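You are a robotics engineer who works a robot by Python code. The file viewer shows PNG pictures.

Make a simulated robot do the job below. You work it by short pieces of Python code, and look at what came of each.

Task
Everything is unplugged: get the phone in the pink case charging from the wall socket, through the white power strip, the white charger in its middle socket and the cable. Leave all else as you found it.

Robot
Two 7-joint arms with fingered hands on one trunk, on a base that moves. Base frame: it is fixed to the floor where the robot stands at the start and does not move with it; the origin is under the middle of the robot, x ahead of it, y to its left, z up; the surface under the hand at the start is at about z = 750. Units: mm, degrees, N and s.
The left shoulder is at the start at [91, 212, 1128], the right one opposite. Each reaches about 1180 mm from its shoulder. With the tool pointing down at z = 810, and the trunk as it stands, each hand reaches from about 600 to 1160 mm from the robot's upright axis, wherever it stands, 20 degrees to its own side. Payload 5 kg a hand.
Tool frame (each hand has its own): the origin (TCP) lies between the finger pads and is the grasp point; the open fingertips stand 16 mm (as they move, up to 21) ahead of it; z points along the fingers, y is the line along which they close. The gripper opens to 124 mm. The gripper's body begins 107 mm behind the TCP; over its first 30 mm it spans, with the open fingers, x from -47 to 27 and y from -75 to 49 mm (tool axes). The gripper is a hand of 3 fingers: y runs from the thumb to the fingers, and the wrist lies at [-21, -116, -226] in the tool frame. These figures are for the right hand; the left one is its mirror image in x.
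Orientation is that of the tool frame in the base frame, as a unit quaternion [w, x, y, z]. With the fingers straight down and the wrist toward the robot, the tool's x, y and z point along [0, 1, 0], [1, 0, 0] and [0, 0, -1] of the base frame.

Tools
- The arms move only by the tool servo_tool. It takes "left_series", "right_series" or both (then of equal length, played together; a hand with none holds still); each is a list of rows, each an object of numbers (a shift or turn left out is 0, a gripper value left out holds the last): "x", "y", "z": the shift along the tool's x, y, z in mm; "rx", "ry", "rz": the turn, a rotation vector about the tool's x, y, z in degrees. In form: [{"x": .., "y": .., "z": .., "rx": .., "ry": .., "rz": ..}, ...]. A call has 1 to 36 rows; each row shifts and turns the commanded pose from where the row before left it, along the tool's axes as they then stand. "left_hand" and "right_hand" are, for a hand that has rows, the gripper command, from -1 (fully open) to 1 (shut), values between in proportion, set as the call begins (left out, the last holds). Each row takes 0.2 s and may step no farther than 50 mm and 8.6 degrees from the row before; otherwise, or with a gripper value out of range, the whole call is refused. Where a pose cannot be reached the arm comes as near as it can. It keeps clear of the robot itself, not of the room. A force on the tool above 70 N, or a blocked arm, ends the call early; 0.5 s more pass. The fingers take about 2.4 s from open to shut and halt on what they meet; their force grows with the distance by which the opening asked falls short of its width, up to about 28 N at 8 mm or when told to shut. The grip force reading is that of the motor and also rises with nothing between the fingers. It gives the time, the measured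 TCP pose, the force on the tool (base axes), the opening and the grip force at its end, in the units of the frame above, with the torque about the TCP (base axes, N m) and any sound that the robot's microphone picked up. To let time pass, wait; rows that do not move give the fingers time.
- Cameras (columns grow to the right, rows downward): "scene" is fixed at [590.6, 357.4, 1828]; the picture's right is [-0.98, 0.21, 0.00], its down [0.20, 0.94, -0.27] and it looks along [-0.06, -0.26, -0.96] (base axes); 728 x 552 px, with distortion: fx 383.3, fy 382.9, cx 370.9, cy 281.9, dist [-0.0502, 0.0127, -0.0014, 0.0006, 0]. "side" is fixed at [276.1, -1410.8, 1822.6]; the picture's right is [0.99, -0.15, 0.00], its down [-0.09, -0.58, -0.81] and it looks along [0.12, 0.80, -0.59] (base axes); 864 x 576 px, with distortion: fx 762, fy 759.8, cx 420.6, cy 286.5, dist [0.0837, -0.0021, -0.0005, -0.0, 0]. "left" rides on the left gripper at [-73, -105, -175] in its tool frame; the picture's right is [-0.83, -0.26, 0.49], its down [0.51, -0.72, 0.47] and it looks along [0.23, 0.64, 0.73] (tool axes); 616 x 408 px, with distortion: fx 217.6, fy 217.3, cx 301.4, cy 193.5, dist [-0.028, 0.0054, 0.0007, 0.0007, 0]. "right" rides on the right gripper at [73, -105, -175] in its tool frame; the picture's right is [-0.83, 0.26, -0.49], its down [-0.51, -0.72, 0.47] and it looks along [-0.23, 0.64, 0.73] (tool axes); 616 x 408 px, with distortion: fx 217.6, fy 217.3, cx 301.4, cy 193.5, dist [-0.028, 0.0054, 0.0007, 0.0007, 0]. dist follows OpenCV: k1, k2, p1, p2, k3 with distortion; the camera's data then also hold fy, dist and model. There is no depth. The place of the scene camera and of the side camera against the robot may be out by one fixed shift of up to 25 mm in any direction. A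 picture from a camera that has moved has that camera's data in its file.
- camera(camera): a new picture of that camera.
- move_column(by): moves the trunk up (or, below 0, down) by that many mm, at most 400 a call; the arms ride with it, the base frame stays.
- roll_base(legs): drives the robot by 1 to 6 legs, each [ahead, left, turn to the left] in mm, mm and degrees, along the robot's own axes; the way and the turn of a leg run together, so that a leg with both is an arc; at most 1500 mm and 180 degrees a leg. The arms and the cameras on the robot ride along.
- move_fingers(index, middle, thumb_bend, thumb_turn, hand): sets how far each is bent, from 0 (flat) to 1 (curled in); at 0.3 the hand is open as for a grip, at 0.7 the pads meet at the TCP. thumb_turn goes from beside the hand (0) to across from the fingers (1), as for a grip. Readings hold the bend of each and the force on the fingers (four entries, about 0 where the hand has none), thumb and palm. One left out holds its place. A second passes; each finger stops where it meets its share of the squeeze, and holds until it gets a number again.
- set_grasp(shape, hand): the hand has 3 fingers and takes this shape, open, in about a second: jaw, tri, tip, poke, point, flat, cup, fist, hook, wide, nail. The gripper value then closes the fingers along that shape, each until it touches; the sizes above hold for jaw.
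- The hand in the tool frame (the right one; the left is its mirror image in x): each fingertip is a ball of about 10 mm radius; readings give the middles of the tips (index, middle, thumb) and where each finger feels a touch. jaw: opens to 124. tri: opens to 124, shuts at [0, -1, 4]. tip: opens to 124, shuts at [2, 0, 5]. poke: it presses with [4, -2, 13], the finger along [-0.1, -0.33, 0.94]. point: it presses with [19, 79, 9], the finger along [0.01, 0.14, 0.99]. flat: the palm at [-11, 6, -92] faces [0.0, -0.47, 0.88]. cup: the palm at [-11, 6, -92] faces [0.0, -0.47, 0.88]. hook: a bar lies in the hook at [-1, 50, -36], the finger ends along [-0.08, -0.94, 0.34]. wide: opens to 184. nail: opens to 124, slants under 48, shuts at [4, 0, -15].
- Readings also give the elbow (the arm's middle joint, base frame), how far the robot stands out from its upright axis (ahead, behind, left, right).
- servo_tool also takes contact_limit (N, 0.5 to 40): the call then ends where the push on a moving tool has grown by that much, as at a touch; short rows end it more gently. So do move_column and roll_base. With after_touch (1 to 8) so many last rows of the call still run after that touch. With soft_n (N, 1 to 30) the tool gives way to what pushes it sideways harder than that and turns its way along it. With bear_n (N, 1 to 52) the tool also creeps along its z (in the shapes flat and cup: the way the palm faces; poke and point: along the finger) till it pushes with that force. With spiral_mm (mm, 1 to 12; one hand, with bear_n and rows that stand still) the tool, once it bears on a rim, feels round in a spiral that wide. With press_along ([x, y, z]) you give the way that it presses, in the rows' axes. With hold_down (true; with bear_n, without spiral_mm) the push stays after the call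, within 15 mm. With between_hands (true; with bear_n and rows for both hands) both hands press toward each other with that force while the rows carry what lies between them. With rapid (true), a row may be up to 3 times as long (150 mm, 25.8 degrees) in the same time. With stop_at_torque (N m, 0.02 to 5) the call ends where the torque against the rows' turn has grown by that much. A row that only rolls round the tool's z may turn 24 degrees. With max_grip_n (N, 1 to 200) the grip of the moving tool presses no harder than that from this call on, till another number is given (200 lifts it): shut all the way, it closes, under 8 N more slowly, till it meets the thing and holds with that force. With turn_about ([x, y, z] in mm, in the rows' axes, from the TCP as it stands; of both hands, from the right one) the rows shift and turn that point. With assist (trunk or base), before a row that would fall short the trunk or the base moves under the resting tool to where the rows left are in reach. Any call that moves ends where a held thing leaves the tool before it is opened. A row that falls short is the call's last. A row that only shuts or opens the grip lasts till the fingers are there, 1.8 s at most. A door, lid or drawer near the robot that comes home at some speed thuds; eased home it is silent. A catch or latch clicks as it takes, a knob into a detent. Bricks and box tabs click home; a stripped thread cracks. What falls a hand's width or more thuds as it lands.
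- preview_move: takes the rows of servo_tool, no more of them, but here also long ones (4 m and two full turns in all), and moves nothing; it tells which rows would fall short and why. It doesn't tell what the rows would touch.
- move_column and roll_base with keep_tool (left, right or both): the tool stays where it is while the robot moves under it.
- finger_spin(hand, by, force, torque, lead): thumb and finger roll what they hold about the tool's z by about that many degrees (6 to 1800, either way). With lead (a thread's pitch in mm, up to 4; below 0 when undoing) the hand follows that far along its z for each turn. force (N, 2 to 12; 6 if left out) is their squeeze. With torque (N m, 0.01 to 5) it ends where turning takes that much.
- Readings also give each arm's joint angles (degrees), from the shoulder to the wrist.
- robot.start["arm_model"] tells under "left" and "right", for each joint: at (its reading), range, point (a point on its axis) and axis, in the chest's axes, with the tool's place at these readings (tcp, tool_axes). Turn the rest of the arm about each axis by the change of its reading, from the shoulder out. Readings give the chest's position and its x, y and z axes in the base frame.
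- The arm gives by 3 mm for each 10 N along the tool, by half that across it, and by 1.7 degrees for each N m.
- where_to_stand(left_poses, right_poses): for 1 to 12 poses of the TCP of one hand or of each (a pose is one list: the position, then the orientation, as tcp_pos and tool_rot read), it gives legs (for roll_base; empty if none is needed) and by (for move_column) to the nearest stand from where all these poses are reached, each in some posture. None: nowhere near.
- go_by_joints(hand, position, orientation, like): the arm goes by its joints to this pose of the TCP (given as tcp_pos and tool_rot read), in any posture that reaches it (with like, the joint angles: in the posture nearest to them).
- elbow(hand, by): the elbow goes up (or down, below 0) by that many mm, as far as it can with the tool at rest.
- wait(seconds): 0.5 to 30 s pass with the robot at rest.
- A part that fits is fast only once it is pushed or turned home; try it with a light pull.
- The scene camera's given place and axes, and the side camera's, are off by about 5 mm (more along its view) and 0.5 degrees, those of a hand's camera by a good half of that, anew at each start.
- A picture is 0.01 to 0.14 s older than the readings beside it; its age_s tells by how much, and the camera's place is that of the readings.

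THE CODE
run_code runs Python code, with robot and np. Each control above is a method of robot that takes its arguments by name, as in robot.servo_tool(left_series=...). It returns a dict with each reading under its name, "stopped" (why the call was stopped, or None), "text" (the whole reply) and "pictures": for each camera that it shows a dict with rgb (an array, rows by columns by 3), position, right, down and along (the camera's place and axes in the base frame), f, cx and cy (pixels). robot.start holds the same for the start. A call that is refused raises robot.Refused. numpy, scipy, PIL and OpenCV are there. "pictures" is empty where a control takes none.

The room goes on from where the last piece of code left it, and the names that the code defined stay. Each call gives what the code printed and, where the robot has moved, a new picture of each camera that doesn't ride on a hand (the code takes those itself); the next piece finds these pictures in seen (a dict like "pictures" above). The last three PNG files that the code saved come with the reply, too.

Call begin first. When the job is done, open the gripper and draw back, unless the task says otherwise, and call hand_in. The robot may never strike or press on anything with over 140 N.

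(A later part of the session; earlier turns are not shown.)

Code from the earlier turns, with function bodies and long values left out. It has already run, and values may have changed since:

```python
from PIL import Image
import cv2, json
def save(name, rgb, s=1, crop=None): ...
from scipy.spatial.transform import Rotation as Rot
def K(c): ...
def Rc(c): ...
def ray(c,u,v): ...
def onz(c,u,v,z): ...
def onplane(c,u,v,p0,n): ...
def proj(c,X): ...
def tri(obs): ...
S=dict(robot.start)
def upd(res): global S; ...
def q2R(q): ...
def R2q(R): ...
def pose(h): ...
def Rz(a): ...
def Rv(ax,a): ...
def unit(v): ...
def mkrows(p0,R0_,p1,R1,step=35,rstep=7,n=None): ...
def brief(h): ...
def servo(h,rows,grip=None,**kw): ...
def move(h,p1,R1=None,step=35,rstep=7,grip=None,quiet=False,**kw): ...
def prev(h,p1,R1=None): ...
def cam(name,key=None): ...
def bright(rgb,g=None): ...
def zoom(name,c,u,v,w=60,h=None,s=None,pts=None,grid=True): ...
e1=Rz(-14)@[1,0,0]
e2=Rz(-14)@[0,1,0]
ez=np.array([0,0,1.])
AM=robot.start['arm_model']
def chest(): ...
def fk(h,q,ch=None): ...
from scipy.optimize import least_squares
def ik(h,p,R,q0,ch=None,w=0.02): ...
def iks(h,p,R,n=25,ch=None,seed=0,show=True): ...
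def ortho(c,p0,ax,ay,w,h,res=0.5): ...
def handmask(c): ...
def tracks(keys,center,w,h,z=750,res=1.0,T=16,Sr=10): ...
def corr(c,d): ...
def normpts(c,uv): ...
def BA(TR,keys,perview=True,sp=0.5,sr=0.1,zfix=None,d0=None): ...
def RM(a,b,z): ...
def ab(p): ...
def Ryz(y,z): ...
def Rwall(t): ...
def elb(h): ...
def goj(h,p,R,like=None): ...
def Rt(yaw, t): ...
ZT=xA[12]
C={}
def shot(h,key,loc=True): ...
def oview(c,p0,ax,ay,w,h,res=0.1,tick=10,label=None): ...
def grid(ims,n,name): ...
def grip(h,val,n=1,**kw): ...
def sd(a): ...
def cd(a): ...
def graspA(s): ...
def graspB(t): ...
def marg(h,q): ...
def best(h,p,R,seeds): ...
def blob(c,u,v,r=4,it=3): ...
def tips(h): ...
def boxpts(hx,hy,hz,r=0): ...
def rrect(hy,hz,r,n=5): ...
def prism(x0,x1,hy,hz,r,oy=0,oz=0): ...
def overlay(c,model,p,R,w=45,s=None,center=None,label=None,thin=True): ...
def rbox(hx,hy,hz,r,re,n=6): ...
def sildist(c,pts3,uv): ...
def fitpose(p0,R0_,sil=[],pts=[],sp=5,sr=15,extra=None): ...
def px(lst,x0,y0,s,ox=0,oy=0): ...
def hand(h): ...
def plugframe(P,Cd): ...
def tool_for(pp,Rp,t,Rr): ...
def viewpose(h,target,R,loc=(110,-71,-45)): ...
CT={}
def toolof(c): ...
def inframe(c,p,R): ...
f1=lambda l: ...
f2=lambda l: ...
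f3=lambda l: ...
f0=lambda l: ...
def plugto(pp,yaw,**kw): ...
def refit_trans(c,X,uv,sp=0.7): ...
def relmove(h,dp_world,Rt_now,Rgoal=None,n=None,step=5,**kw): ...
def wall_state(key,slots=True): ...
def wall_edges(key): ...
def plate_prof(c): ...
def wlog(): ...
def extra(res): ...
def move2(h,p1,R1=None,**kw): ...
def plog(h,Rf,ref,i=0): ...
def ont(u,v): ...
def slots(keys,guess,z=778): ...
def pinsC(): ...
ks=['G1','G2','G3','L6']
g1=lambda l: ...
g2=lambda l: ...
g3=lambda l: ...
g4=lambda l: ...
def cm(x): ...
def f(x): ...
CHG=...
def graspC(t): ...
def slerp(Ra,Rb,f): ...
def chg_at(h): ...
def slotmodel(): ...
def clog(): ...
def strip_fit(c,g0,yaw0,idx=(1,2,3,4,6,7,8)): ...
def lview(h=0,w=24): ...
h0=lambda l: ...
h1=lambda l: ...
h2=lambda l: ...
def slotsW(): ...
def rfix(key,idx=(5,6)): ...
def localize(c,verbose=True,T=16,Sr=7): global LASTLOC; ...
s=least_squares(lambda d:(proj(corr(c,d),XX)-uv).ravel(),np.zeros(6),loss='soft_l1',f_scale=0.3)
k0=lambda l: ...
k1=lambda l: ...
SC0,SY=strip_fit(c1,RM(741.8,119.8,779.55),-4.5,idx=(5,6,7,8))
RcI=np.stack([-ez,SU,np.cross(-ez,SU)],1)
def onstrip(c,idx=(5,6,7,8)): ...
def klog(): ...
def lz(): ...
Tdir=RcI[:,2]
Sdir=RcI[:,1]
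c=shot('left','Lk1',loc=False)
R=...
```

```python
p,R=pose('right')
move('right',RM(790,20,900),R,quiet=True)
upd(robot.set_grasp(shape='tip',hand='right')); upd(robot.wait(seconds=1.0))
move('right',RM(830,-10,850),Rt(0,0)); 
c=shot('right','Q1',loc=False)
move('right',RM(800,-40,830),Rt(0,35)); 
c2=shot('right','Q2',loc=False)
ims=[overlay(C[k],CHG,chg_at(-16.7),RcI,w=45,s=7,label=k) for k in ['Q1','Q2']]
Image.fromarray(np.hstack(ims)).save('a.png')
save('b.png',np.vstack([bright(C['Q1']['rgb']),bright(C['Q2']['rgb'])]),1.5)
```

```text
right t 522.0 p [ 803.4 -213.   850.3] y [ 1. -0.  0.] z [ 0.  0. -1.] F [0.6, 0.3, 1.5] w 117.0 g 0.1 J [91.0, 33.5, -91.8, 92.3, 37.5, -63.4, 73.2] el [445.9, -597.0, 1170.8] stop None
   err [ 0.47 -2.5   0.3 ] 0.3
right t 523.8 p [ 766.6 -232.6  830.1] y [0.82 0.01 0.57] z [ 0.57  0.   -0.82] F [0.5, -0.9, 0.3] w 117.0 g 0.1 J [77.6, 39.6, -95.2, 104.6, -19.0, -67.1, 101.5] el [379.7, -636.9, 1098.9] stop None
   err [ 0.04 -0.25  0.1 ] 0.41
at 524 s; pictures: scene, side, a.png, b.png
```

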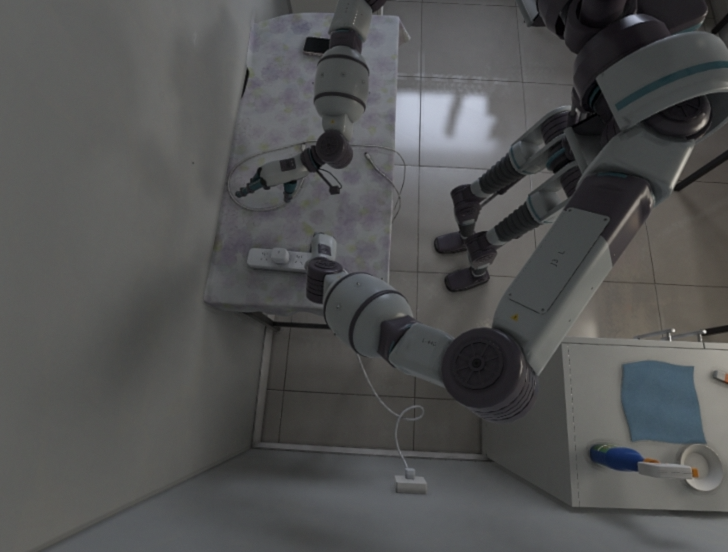

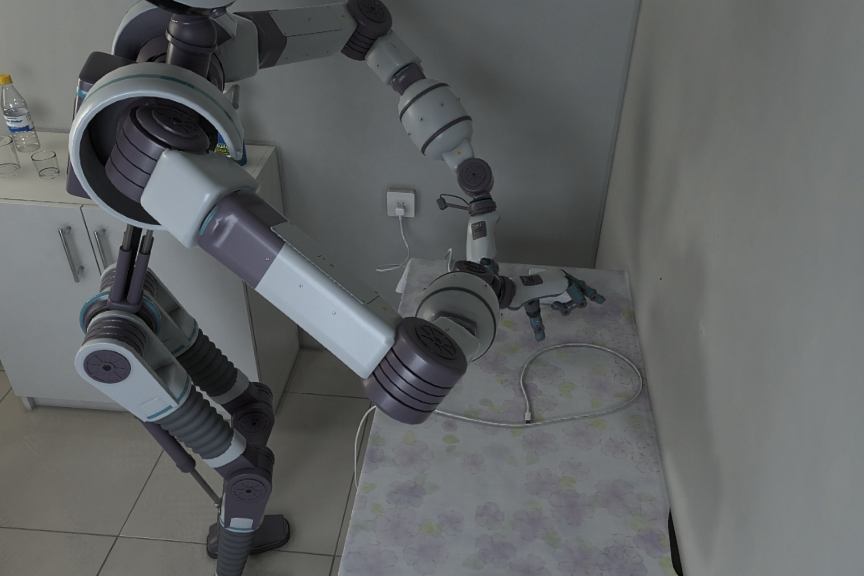

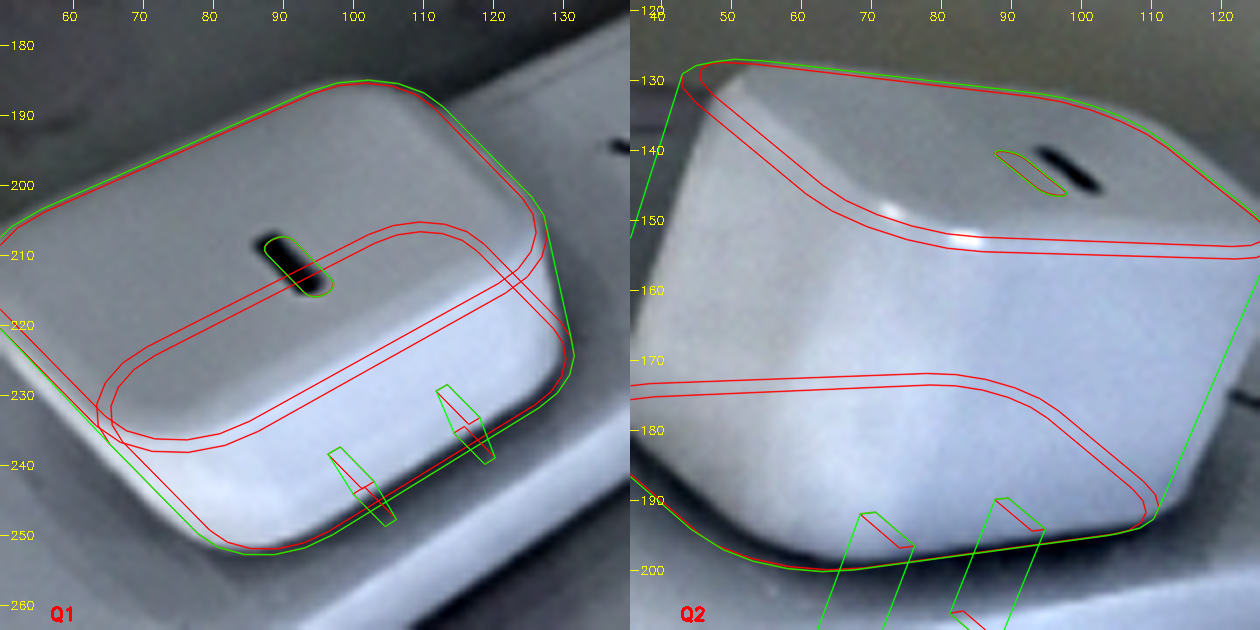

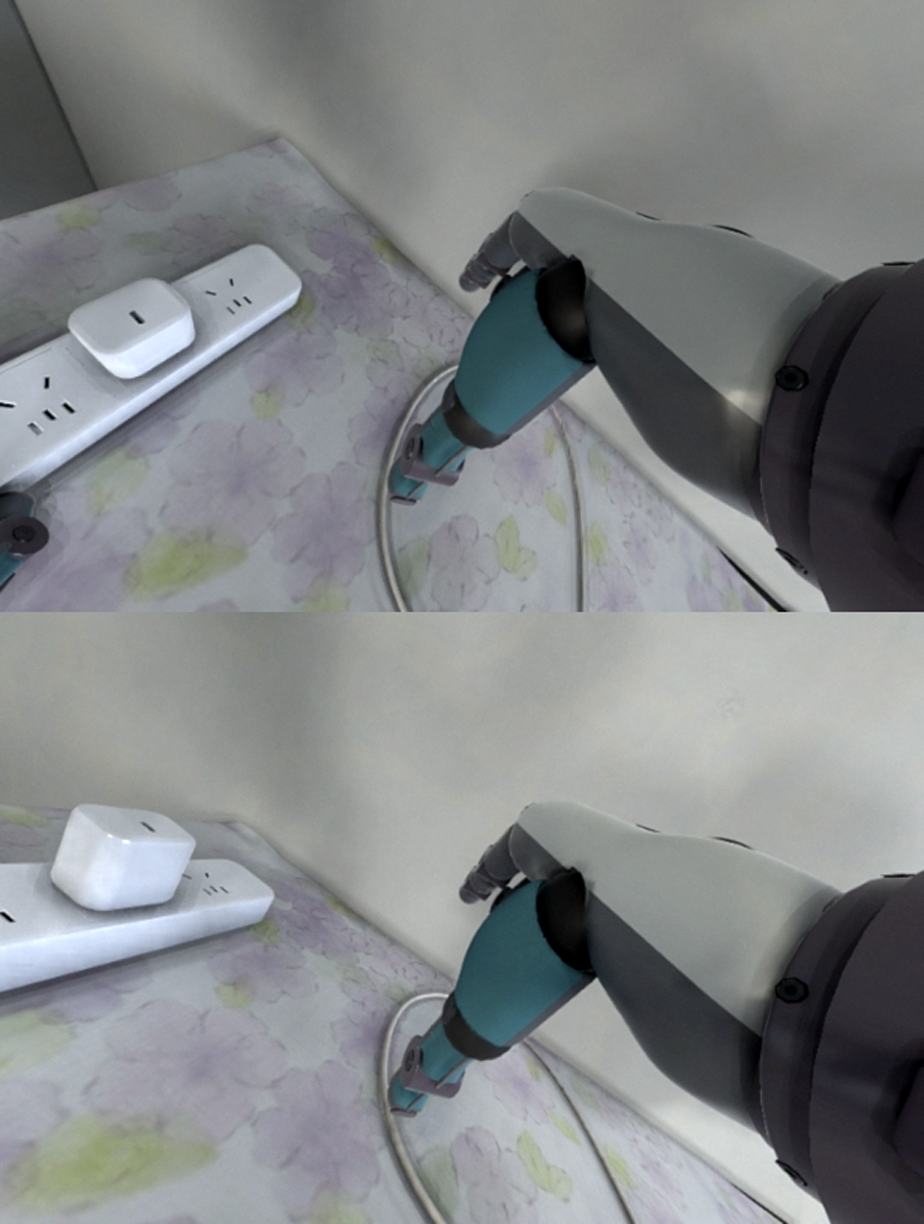

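```python
move('right',RM(840,30,835),Rt(0,35)); 
c3=shot('right','Q3',loc=False)
X=slotsW(); print(np.array([ab(x) for x in X]))
ims=[]
for k in ['Q1','Q2','Q3']:
    im=cv2.resize(bright(C[k]['rgb'][100:330,0:300]),None,fx=3,fy=3,interpolation=cv2.INTER_CUBIC)
    for i,q in enumerate(proj(C[k],X)):
        Q=(int((q[0]+.5)*3),int((q[1]-100+.5)*3)); cv2.circle(im,Q,2,(255,0,0),-1); cv2.putText(im,str(i),(Q[0]+5,Q[1]),0,0.4,(255,0,0),1)
    ims.append(im)
Image.fromarray(np.vstack(ims)).save('a.png')
```

```text
right t 527.2 p [ 823.2 -174.7  835.4] y [ 0.82 -0.    0.57] z [ 0.57 -0.   -0.82] F [-0.6, -0.8, -0.2] w 117.0 g 0.1 J [79.7, 30.9, -93.8, 95.2, -15.2, -66.1, 99.6] el [419.7, -576.8, 1090.9] stop None
   err [ 0.89 -0.59  0.4 ] 0.31
[[734.55 120.4  779.55]
 [741.25 122.1  779.55]
 [747.46 119.51 779.55]
 [734.94 138.08 779.55]
 [749.99 136.75 779.55]
 [685.7  124.32 779.55]
 [698.55 123.33 779.55]
 [786.15 116.27 779.55]
 [799.17 115.19 779.55]]
at 527 s; pictures: scene, side
```

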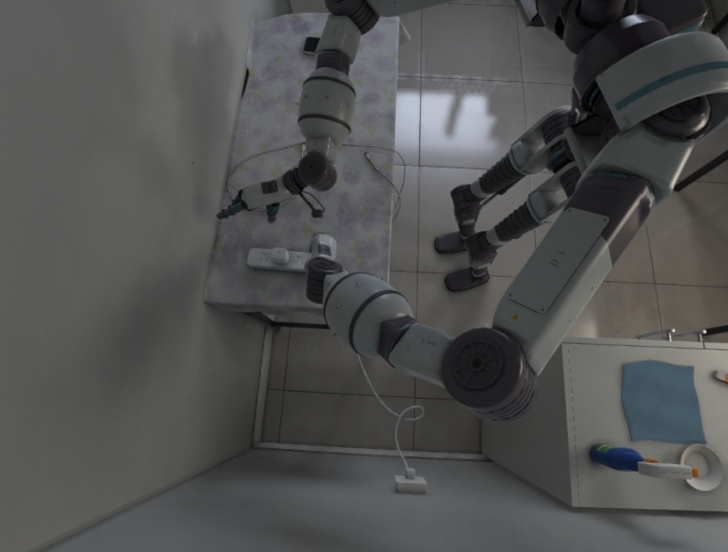

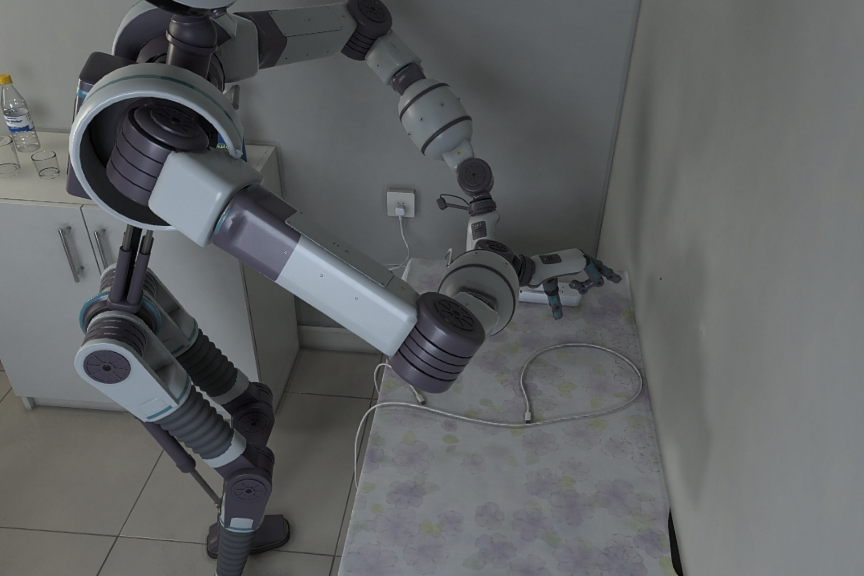

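View a.png

```text
The path a.png is not an absolute path, it should start with `/`. Maybe you meant /a.png?
```

```python
import os; print(os.getcwd())
Image.fromarray(np.hstack(ims[:2])).save('a.png'); save('b.png',bright(C['Q3']['rgb']),2)
```

```text
/workdir/runs/start0
at 527 s; pictures: a.png, b.png
```

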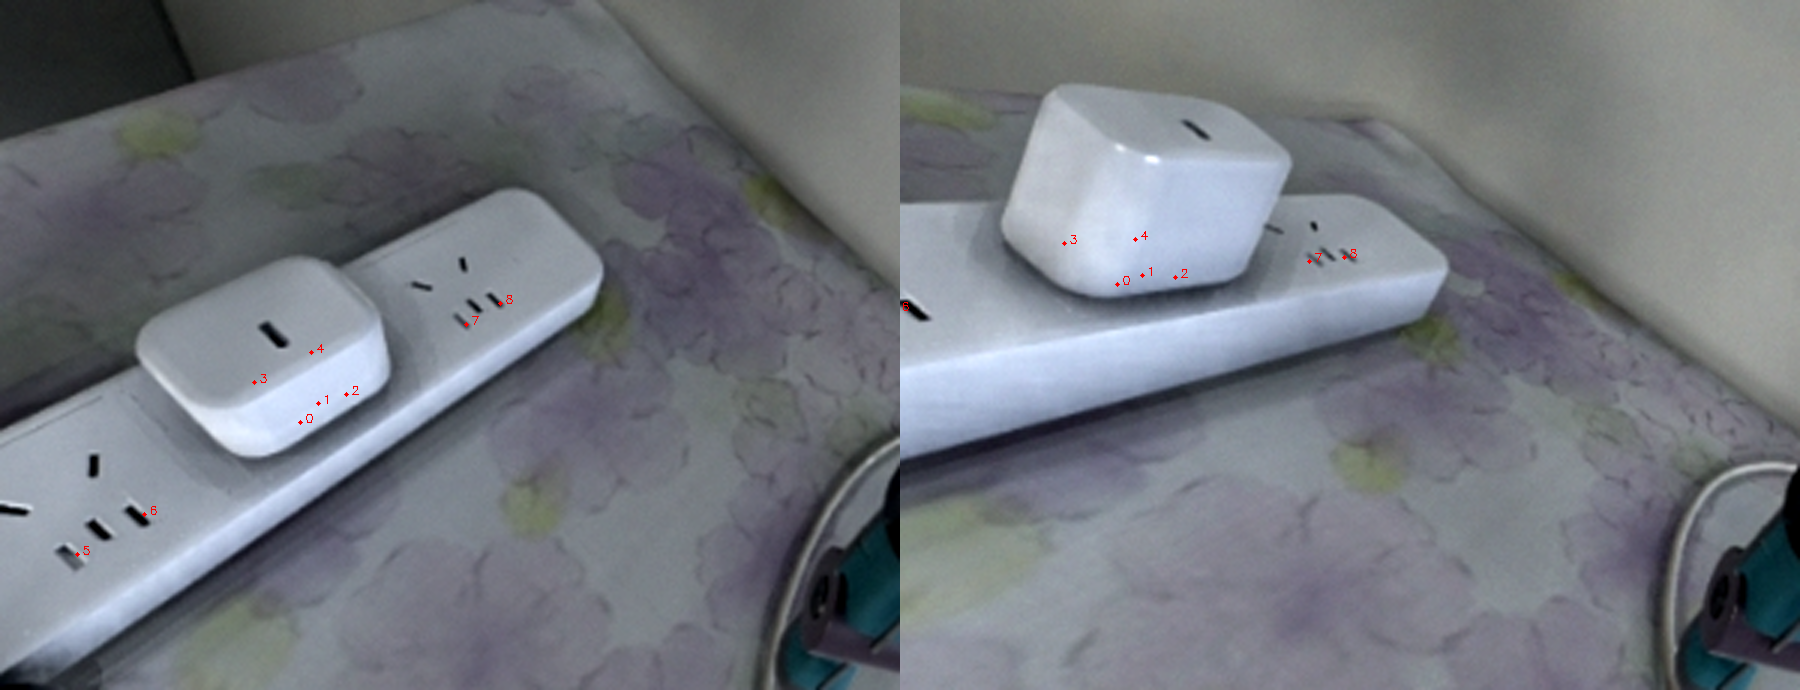

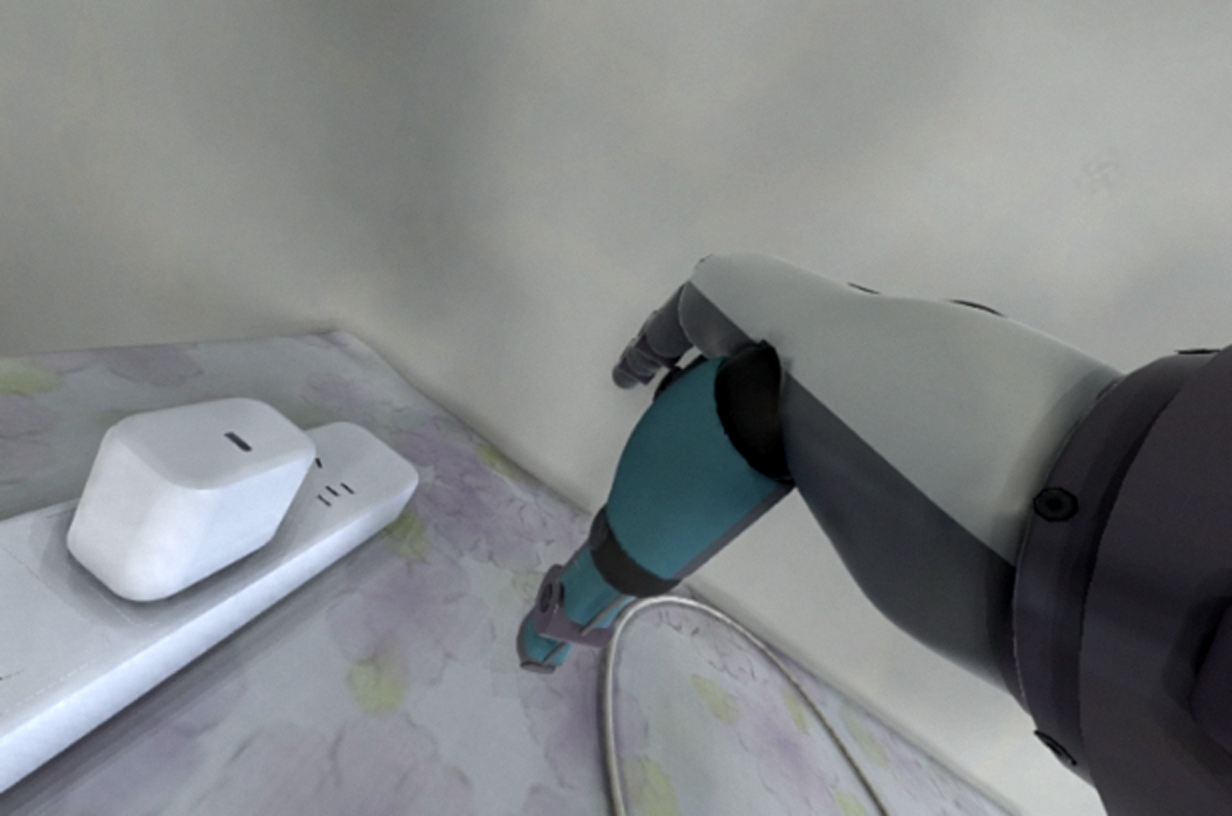

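```python
print([ (k,ab(C[k]['position'])) for k in ['Q1','Q2','Q3']])
grip('right',0.9,3)
poses=[(RM(740,-60,825),Rt(0,35)),(RM(720,-50,815),Rt(10,48)),(RM(760,10,860),Rt(0,10))]
for i,(p,R) in enumerate(poses):
    print(prev('right',p,R) if False else '')
    move('right',p,R); shot('right','Q%d'%(4+i),loc=False); print(ab(C['Q%d'%(4+i)]['position']))
ims=[]
for k in ['Q4','Q5','Q6']:
    u,v=proj(C[k],SC0); x0=int(max(0,u-110)); y0=int(max(0,v-90))
    im=cv2.resize(bright(C[k]['rgb'][y0:y0+170,x0:x0+220]),None,fx=4,fy=4,interpolation=cv2.INTER_CUBIC)
    for i,q in enumerate(proj(C[k],X)):
        if i<5: continue
        Q=(int((q[0]-x0+.5)*4),int((q[1]-y0+.5)*4)); cv2.circle(im,Q,2,(255,0,0),-1); cv2.putText(im,str(i),(Q[0]+5,Q[1]),0,0.4,(255,0,0),1)
    ims.append(im)
Image.fromarray(np.vstack([np.hstack(ims[:2]),np.hstack([ims[2],ims[2]*0])])).save('a.png')
```

```text
[('Q1', array([ 710.79,   28.31, 1025.66])), ('Q2', array([603.55, -20.9 , 912.25])), ('Q3', array([642.57,  51.79, 917.74]))]

right t 533.8 p [ 702.3 -236.9  823. ] y [ 0.82 -0.    0.57] z [ 0.57  0.   -0.82] F [-0.1, -0.1, -0.3] w 4.5 g 0.1 J [74.6, 42.5, -96.9, 112.0, -22.8, -72.8, 102.8] el [354.0, -658.6, 1087.7] stop None
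   err [-1.2   0.34 -2.  ] 0.26
[542.59 -37.85 905.21]

right t 534.8 p [ 687.7 -222.2  815.6] y [0.66 0.12 0.74] z [ 0.73  0.13 -0.67] F [-0.3, 0.6, 0.4] w 4.5 g 0.2 J [71.4, 43.9, -100.9, 109.3, -46.3, -67.1, 113.0] el [334.1, -668.1, 1077.9] stop None
   err [1.18 0.5  0.6 ] 0.08
[509.44 -68.64 853.55]

right t 536.6 p [ 738.8 -174.9  860.5] y [0.98 0.   0.18] z [ 0.18 -0.   -0.98] F [-0.3, 0.1, -0.1] w 4.5 g 0.1 J [87.6, 34.6, -93.6, 105.9, 19.6, -71.2, 86.4] el [432.2, -603.7, 1154.5] stop None
   err [-1.04 -0.74  0.5 ] 0.4
[ 611.82   40.63 1011.56]
at 537 s; pictures: scene, side, a.png
```

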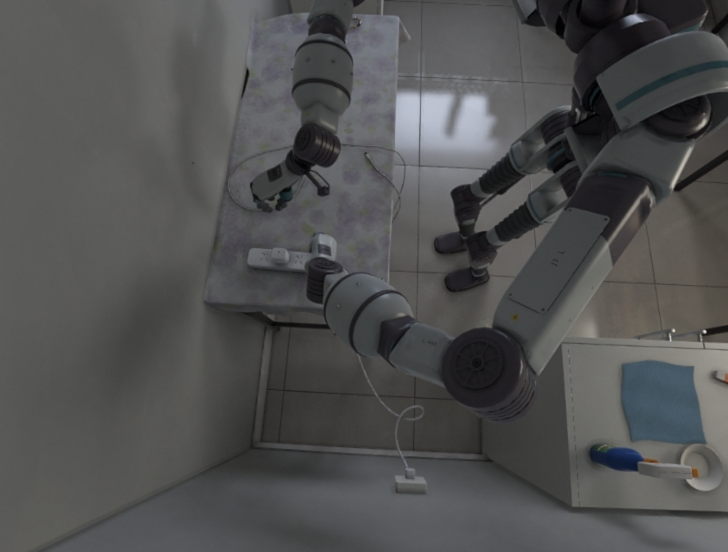

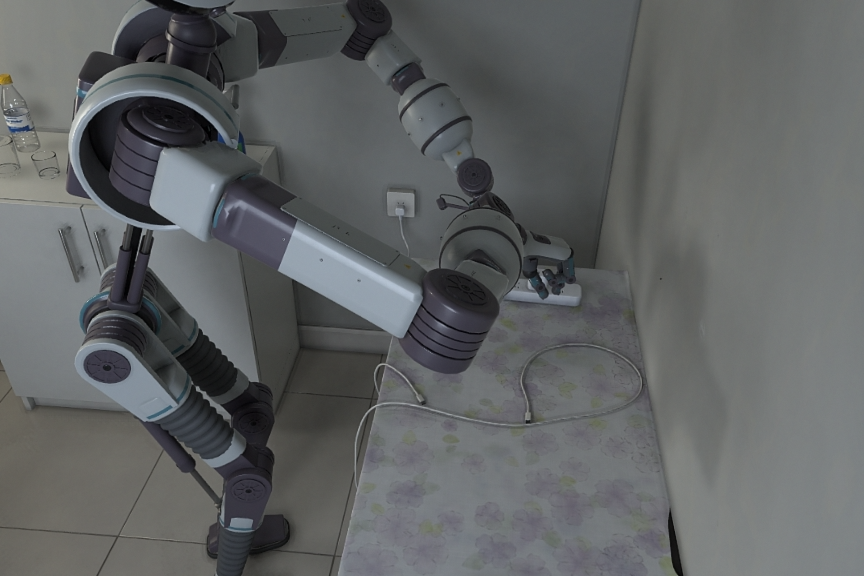

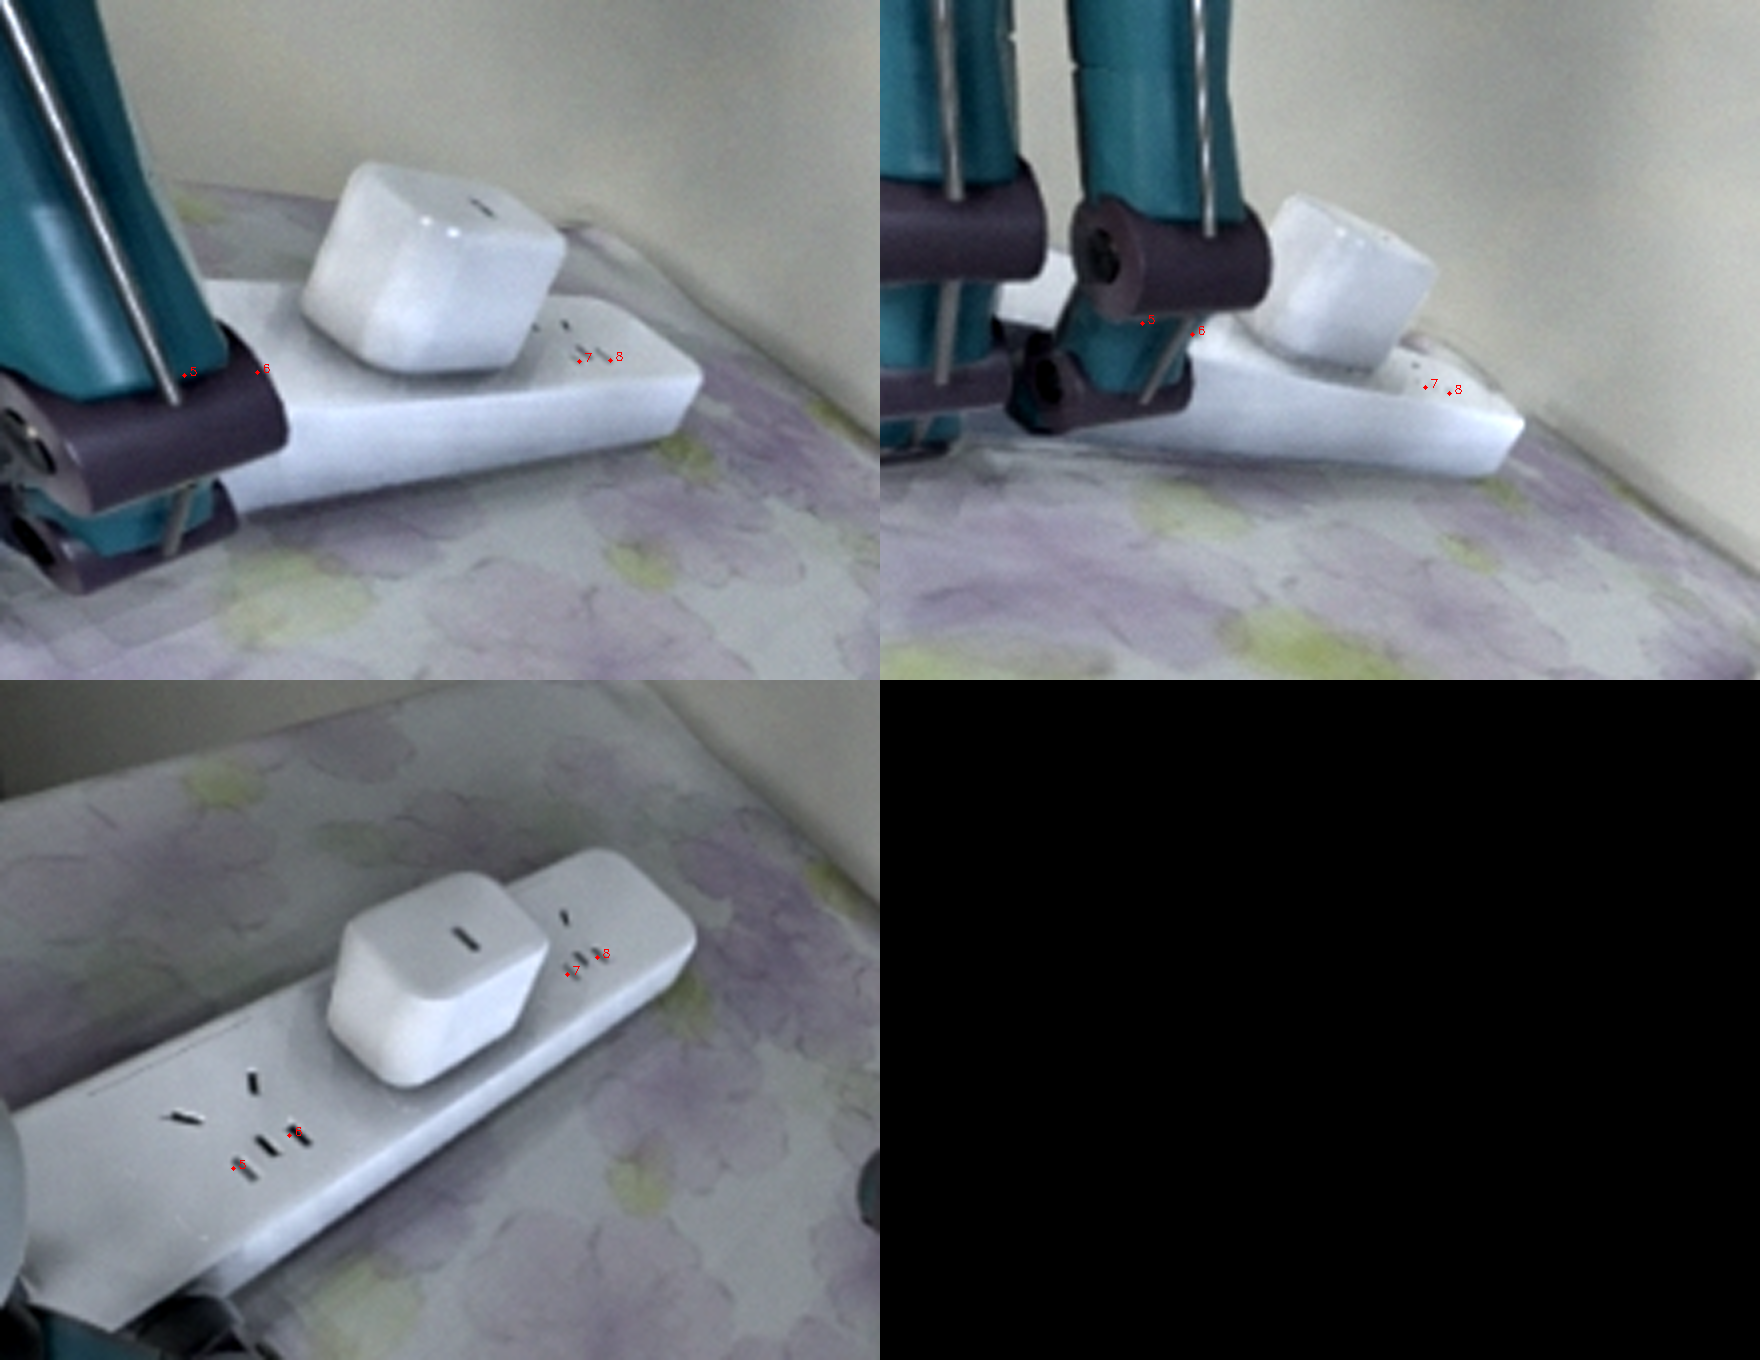

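```python
port0=chg_at(-16.7)+RcI@[-20.3,0,2.7]; print(ab(port0))
X=slotsW()
# extra slots of the neighbours
d5=(X[5]+X[6])/2-(X[0]+X[2])/2; d7=(X[7]+X[8])/2-(X[0]+X[2])/2
XX=np.vstack([X,X[[1,3,4]]+d5,X[[1,3,4]]+d7]) # 9,10,11 near ; 12,13,14 far
use={'Q1':[5,6,9,10,11,7,8,12,13,14],'Q6':[5,6,9,10,11,8,12,14],'Q2':[12,13,14,8],'Q3':[7,8,12]}
off={'Q1':(-2,-0.3),'Q6':(2.3,0),'Q2':(1.8,-0.7),'Q3':(0,0)}
obsS={}
ims=[]
for k in use:
    c=C[k]; q=proj(c,XX[use[k]])+off[k]
    if k=='Q3':
        print(q); q=np.array([[161.5,249.7],[173.5,244.],[166.5,245.]])
    uv=np.array([blob(c,*x,r=4) for x in q]); 
    pq=proj(c,port0)+np.array(off[k])*1.5
    if k=='Q3': pq=(118.5,220.3)
    if k=='Q2': pq=(98.3,143)
    pu=np.array(blob(c,*pq,r=8)); obsS[k]=(uv,pu)
    print(k,(uv-proj(c,XX[use[k]])).round(1).tolist(),pu-proj(c,port0))
ks=list(use)
def f(x):
    r=[]; P=port0+x[3:6]
    Y=(XX-SC0)@Rz(x[2]).T+SC0+[x[0],x[1],0]
    for i,k in enumerate(ks):
        c=dict(C[k]); d=x[6+6*i:12+6*i]; c['position']=c['position']+d[:3]; Rr=Rot.from_rotvec(np.radians(d[3:])).as_matrix()
        for n in ['right','down','along']: c[n]=Rr@c[n]
        r+=[((proj(c,Y[use[k]])-obsS[k][0])/0.3).ravel(),(proj(c,P)-obsS[k][1])/0.2,d[:3]/0.8,d[3:]/0.15]
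    return np.concatenate(r)
s=least_squares(f,np.zeros(6+6*len(ks)),loss='soft_l1'); cov=np.linalg.inv(s.jac.T@s.jac)
print(s.x[:6],np.sqrt(np.diag(cov))[:6]); print(s.x[6:].reshape(-1,6)); print(np.sqrt(np.mean(s.fun**2)))
print('port',ab(port0+s.x[3:6]))
```

```text
[741.58 127.13 820.18]
numpy/_core/fromnumeric.py:3860: RuntimeWarning: Mean of empty slice.
  return _methods._mean(a, axis=axis, dtype=dtype,
numpy/_core/_methods.py:144: RuntimeWarning: invalid value encountered in divide
  ret = ret.dtype.type(ret / rcount)
Traceback (most recent call last):
  File "code99", line 14, in <module>
    uv=np.array([blob(c,*x,r=4) for x in q]);
                 ~~~~^^^^^^^^^^
  File "code28", line 11, in blob
    pk=np.unravel_index(np.argmax(d*near),d.shape)
                                  ~^~~~~
ValueError: operands could not be broadcast together with shapes (19,0) (19,19)
at 537 s; pictures: none, as the robot has not moved
```

```python
use={'Q1':[5,6,9,11,7,8,12,13,14],'Q6':[5,6,9,10,11,8,12,14],'Q2':[12,13,14,8],'Q3':[7,8,12]}
obsS={}
for k in use:
    c=C[k]; q=proj(c,XX[use[k]])+off[k]
    if k=='Q3':
        print(q); q=np.array([[161.5,249.7],[173.5,244.],[166.5,245.]])
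    uv=np.array([blob(c,*x,r=4) for x in q]); 
    pq=proj(c,port0)+np.array(off[k])*1.5
    if k=='Q3': pq=(118.5,220.3)
    if k=='Q2': pq=(98.3,143)
    pu=np.array(blob(c,*pq,r=8)); obsS[k]=(uv,pu)
    print(k,(uv-proj(c,XX[use[k]])).round(1).tolist(),pu-proj(c,port0))
ks=list(use)
def f(x):
    r=[]; P=port0+x[3:6]
    Y=(XX-SC0)@Rz(x[2]).T+SC0+[x[0],x[1],0]
    for i,k in enumerate(ks):
        c=dict(C[k]); d=x[6+6*i:12+6*i]; c['position']=c['position']+d[:3]; Rr=Rot.from_rotvec(np.radians(d[3:])).as_matrix()
        for n in ['right','down','along']: c[n]=Rr@c[n]
        r+=[((proj(c,Y[use[k]])-obsS[k][0])/0.3).ravel(),(proj(c,P)-obsS[k][1])/0.2,d[:3]/0.8,d[3:]/0.15]
    return np.concatenate(r)
s=least_squares(f,np.zeros(6+6*len(ks)),loss='soft_l1'); cov=np.linalg.inv(s.jac.T@s.jac)
print(s.x[:6],np.sqrt(np.diag(cov))[:6]); print(s.x[6:].reshape(-1,6)); print(np.sqrt(np.mean(s.fun**2)))
print('port',ab(port0+s.x[3:6]))
```

```text
Q1 [[-2.8, 0.8], [-2.3, 0.7], [-2.5, 0.8], [-3.1, 0.7], [-1.6, -1.1], [-1.9, -1.1], [-1.8, -1.1], [-2.1, -1.1], [-2.2, -1.0]] [-1.48 -0.27]
Q6 [[2.9, 0.4], [2.4, 0.1], [2.7, 0.4], [2.1, 0.4], [2.2, 0.4], [0.4, -0.5], [0.7, -0.5], [0.5, -0.5]] [3.13 0.01]
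Q2 [[1.7, -0.5], [2.0, -0.4], [1.1, -0.6], [1.2, -0.7]] [ 5.46 -0.51]
[[162.22 250.76]
 [174.54 244.74]
 [166.71 246.03]]
Q3 [[-0.8, -1.0], [-1.4, -0.9], [-1.2, -1.0]] [ 2.72 -1.29]
[ 0.62 -0.27  0.93  0.09 -1.73  1.76] [0.68 0.69 0.14 0.71 0.69 0.3 ]
[[ 0.92 -0.67 -1.58 -0.11 -0.1  -0.01]
 [-0.31  0.69  0.05  0.02  0.03  0.03]
 [-0.63  0.53 -0.07  0.02  0.07  0.08]
 [ 0.18 -0.55  0.02 -0.03 -0.04 -0.04]]
0.5290446575117097
port [742.09 125.48 821.94]
at 537 s; pictures: none, as the robot has not moved
```

```python
def handpts(h,p,R,shut=True):
    m=np.array([1,1,1]) if h=='right' else np.array([-1,1,1])
    # (x,y,z,radius)
    L=[(0,0,0,22),(8,30,-30,20),(-16,30,-30,20),(0,-35,-30,18),(-5,35,-70,26),(0,-45,-70,22),(-10,0,-100,42),(-10,-25,-125,42),(-15,-70,-175,40),(-21,-116,-226,48),(73,-105,-175,20),(45,-105,-185,14)]
    L=np.array(L,float); return (L[:,:3]*m)@R.T+p, L[:,3]
cc=chg_at(-16.7); gapc=np.array([cc[0],cc[1],780.5])
rng=np.random.default_rng(1); cand=[]
tC_,RCr=CT['right']; q0=np.array(S['right_joint angles'])
lo,hi=np.array(AM['right']['range']).T; print(lo,hi)
c0=C['Q6']; ci=inframe(c0,*toolof(c0))
for i in range(60000):
    R=Rot.random(random_state=rng).as_matrix()
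    if R[2,0]>-0.3: continue
    az=rng.uniform(200,330); d=rng.uniform(85,130)
    cp=gapc+d*(cd(az)*e1+sd(az)*e2); cp[2]=789
    p=cp-R@tC_
    P,r=handpts('right',p,R)
    if (P[:,2]-r).min()<ZT+19: continue
    if (P@e1+r).max()>925: continue
    if (np.linalg.norm(P-cc,axis=1)-r).min()<50: continue
    y=Rc(ci).T@(R.T@(gapc-p)-ci['position'])
    if y[2]<30: continue
    u,v=301+217*y[0]/y[2],193+217*y[1]/y[2]
    if not(70<u<260 and 60<v<340): continue
    cand.append((p,R,az,d,u,v,217/y[2]))
print(len(cand)); good=[]
for p,R,az,d,u,v,sc in cand[:150]:
    q,e=ik('right',p,R,q0,w=0.03)
    if e<3:
        pts=fk('right',q)[2]; good.append((marg('right',q),np.abs(q-q0).max(),pts[3],p,R,az,d,u,v,sc,q))
good.sort(key=lambda g:g[1])
for g in good[:12]: print('m %.0f dq %.0f'%g[:2],'el',ab(g[2]).round(0),'tcp',ab(g[3]).round(0),'az %.0f d %.0f uv %.0f %.0f sc %.1f'%g[5:10],g[10].round(0))
```

```text
[ -66.  -23. -147.    2. -164. -115. -172.] [170. 147. 147. 144. 164. 115. 172.]
3
m 34 dq 59 el [ 564. -384. 1100.] tcp [863.  64. 797.] az 218 d 118 uv 179 137 sc 2.2 [  84.   22. -113.   80.  -39.  -69.  109.]
m 16 dq 85 el [ 591. -332. 1162.] tcp [865. 146. 799.] az 242 d 116 uv 202 168 sc 2.1 [  94.   16. -131.   68.  -65.  -52.  145.]
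m 32 dq 122 el [ 531. -283. 1046.] tcp [829. 222. 802.] az 275 d 108 uv 201 179 sc 2.2 [ 75.   9. -84.  37.   8.  51.  34.]
at 537 s; pictures: none, as the robot has not moved
```

```python
grip('left',-0.35,4); brief('left')
p,R=pose('left'); move('left',p+40*ez,R,step=15,quiet=True); move('left',RM(610,190,910),R); elb('left')
g=good[0]; pv,Rv1=g[3],g[4]
print(Rv1)
move('right',pv+70*ez,Rv1); elb('right')
c=shot('right','G0',loc=False); save('a.png',bright(c['rgb']),2)
```

```text
left t 538.8 p [660.4 -24.5 770.9] y [-0.3  -0.95 -0.  ] z [ 0.36 -0.11 -0.93] F [-0.2, 0.1, 0.4] w 83.5 g 0.2 J [104.3, 44.5, -123.6, 96.5, -49.8, 21.2, 79.4] el [407.4, 378.1, 1256.8] stop None
left t 541.3 p [639.3  36.9 910.3] y [-0.3  -0.95 -0.  ] z [ 0.36 -0.11 -0.93] F [-0.2, 0.3, -0.2] w 83.5 g 0.1 J [120.0, 56.0, -127.0, 108.0, -51.3, 29.7, 84.9] el [341.6, 446.2, 1340.5] stop None
   err [1.45 0.12 0.3 ] 0.0
   elbow room [ 223.51  515.59 1340.5 ]
[[-0.11  0.55  0.83]
 [ 0.94  0.33 -0.1 ]
 [-0.33  0.77 -0.55]]
right t 543.4 p [ 851.4 -147.   866.4] y [0.55 0.33 0.77] z [ 0.83 -0.1  -0.55] F [-0.1, -0.7, 0.4] w 4.5 g 0.0 J [83.6, 27.0, -104.0, 89.2, -38.1, -66.8, 98.4] el [441.8, -546.8, 1107.6] stop None
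   err [-1.33  0.09 -0.39] 0.23
   elbow room [ 560.96 -423.68 1107.6 ]
at 543 s; pictures: scene, side, a.png
```

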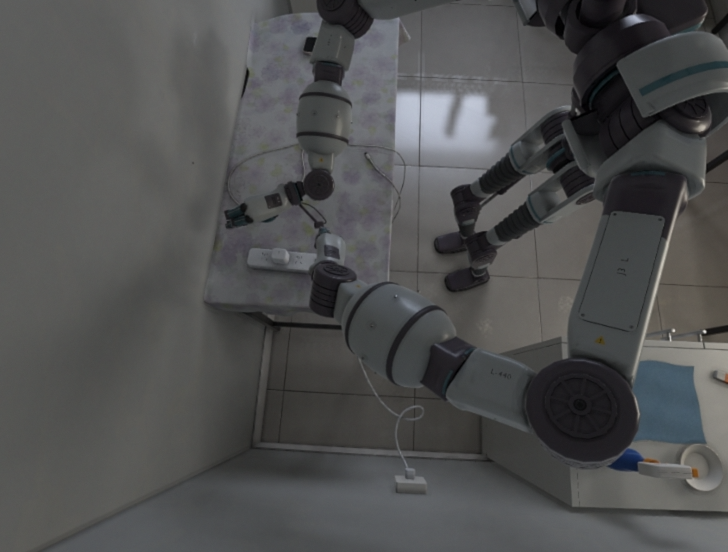

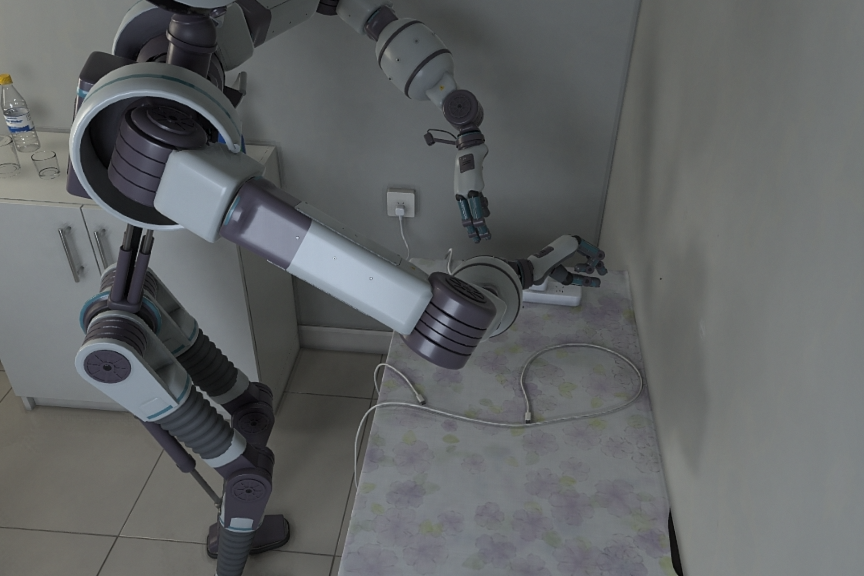

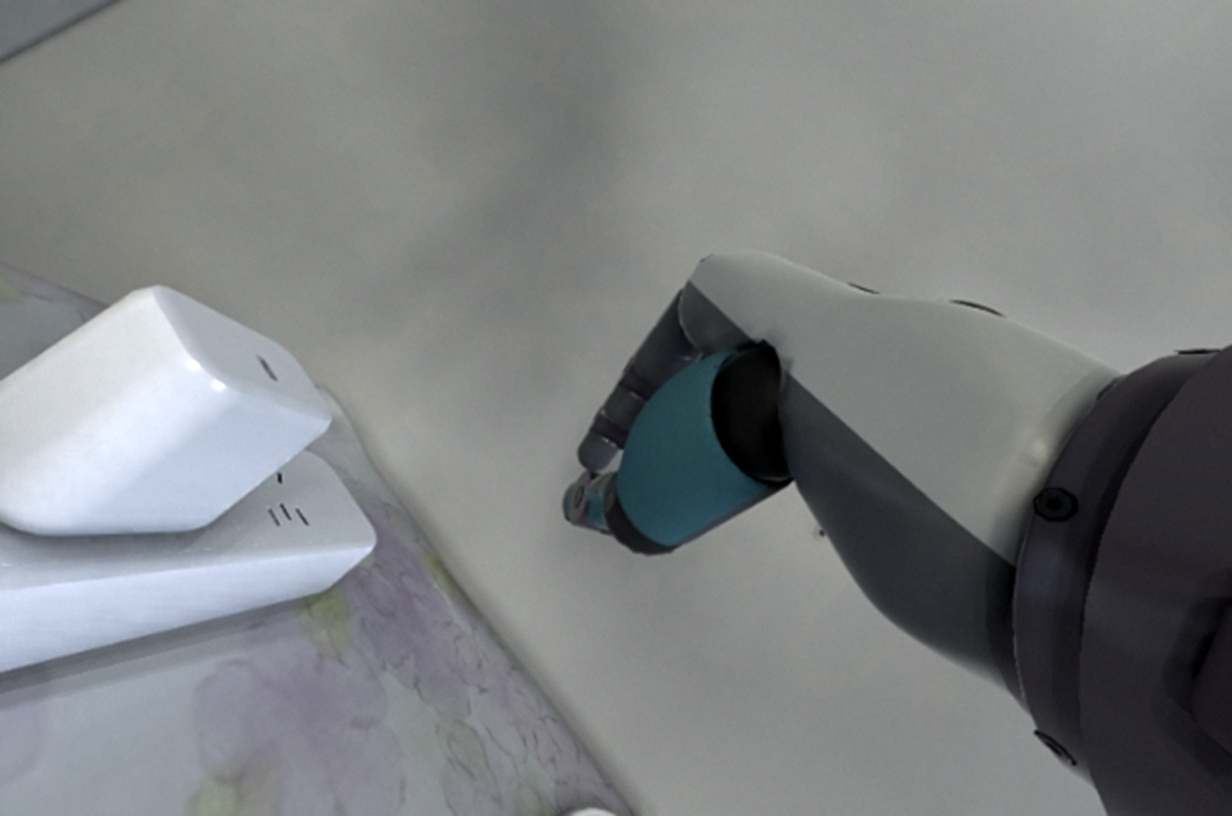

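```python
move('right',pv+25*ez,Rv1,step=10,contact_limit=4); c=shot('right','G1',loc=False)
if not S['stopped']:
    move('right',pv+0*ez,Rv1,step=5,contact_limit=3); c=shot('right','G2',loc=False)
print(ab(c['position']))
def upview(c,target,fov=50,n=900,aspect=0.7,up=ez):
    o=c['position']; z=unit(target-o); x=unit(np.cross(z,up)); y=np.cross(z,x); d=np.linalg.norm(target-o)
    m=int(n*aspect); gx,gy=np.meshgrid((np.arange(n)-n/2)*2*fov/n,(np.arange(m)-m/2)*2*fov/n)
    P=target+gx[...,None]*x+gy[...,None]*y; uv=proj(c,P.reshape(-1,3)).reshape(m,n,2).astype(np.float32)
    im=cv2.remap(c['rgb'],uv[...,0],uv[...,1],cv2.INTER_CUBIC)
    def to(X):
        X=np.atleast_2d(X)-o; X=X*(d/(X@z))[:,None]; return np.c_[X@x,X@y]*n/(2*fov)+[n/2,m/2]
    def back(q):
        q=(np.atleast_2d(np.array(q,float))-[n/2,m/2])*2*fov/n; return proj(c,target+q[:,:1]*x+q[:,1:]*y)
    return bright(im),to,back
im1,_,_=upview(C['G1'],gapc+10*ez,45); im2,_,_=upview(c,gapc+10*ez,45)
Image.fromarray(np.hstack([im1,im2])).save('a.png')
```

```text
right t 545.6 p [ 853.2 -147.5  822.3] y [0.55 0.33 0.77] z [ 0.83 -0.1  -0.55] F [-0.9, 0.6, 0.2] w 4.5 g 0.0 J [80.7, 25.0, -104.7, 83.8, -41.4, -65.9, 102.2] el [434.6, -531.7, 1083.7] stop None
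   err [ 0.47 -0.41  0.51] 0.21
right t 547.3 p [ 853.3 -146.7  797.1] y [0.54 0.33 0.77] z [ 0.83 -0.09 -0.55] F [0.6, 0.8, 0.4] w 4.5 g 0.0 J [79.1, 23.4, -105.7, 80.2, -43.7, -66.0, 105.0] el [432.2, -519.5, 1073.7] stop None
   err [0.57 0.39 0.31] 0.29
[648.51  56.09 787.21]
at 547 s; pictures: scene, side, a.png
```

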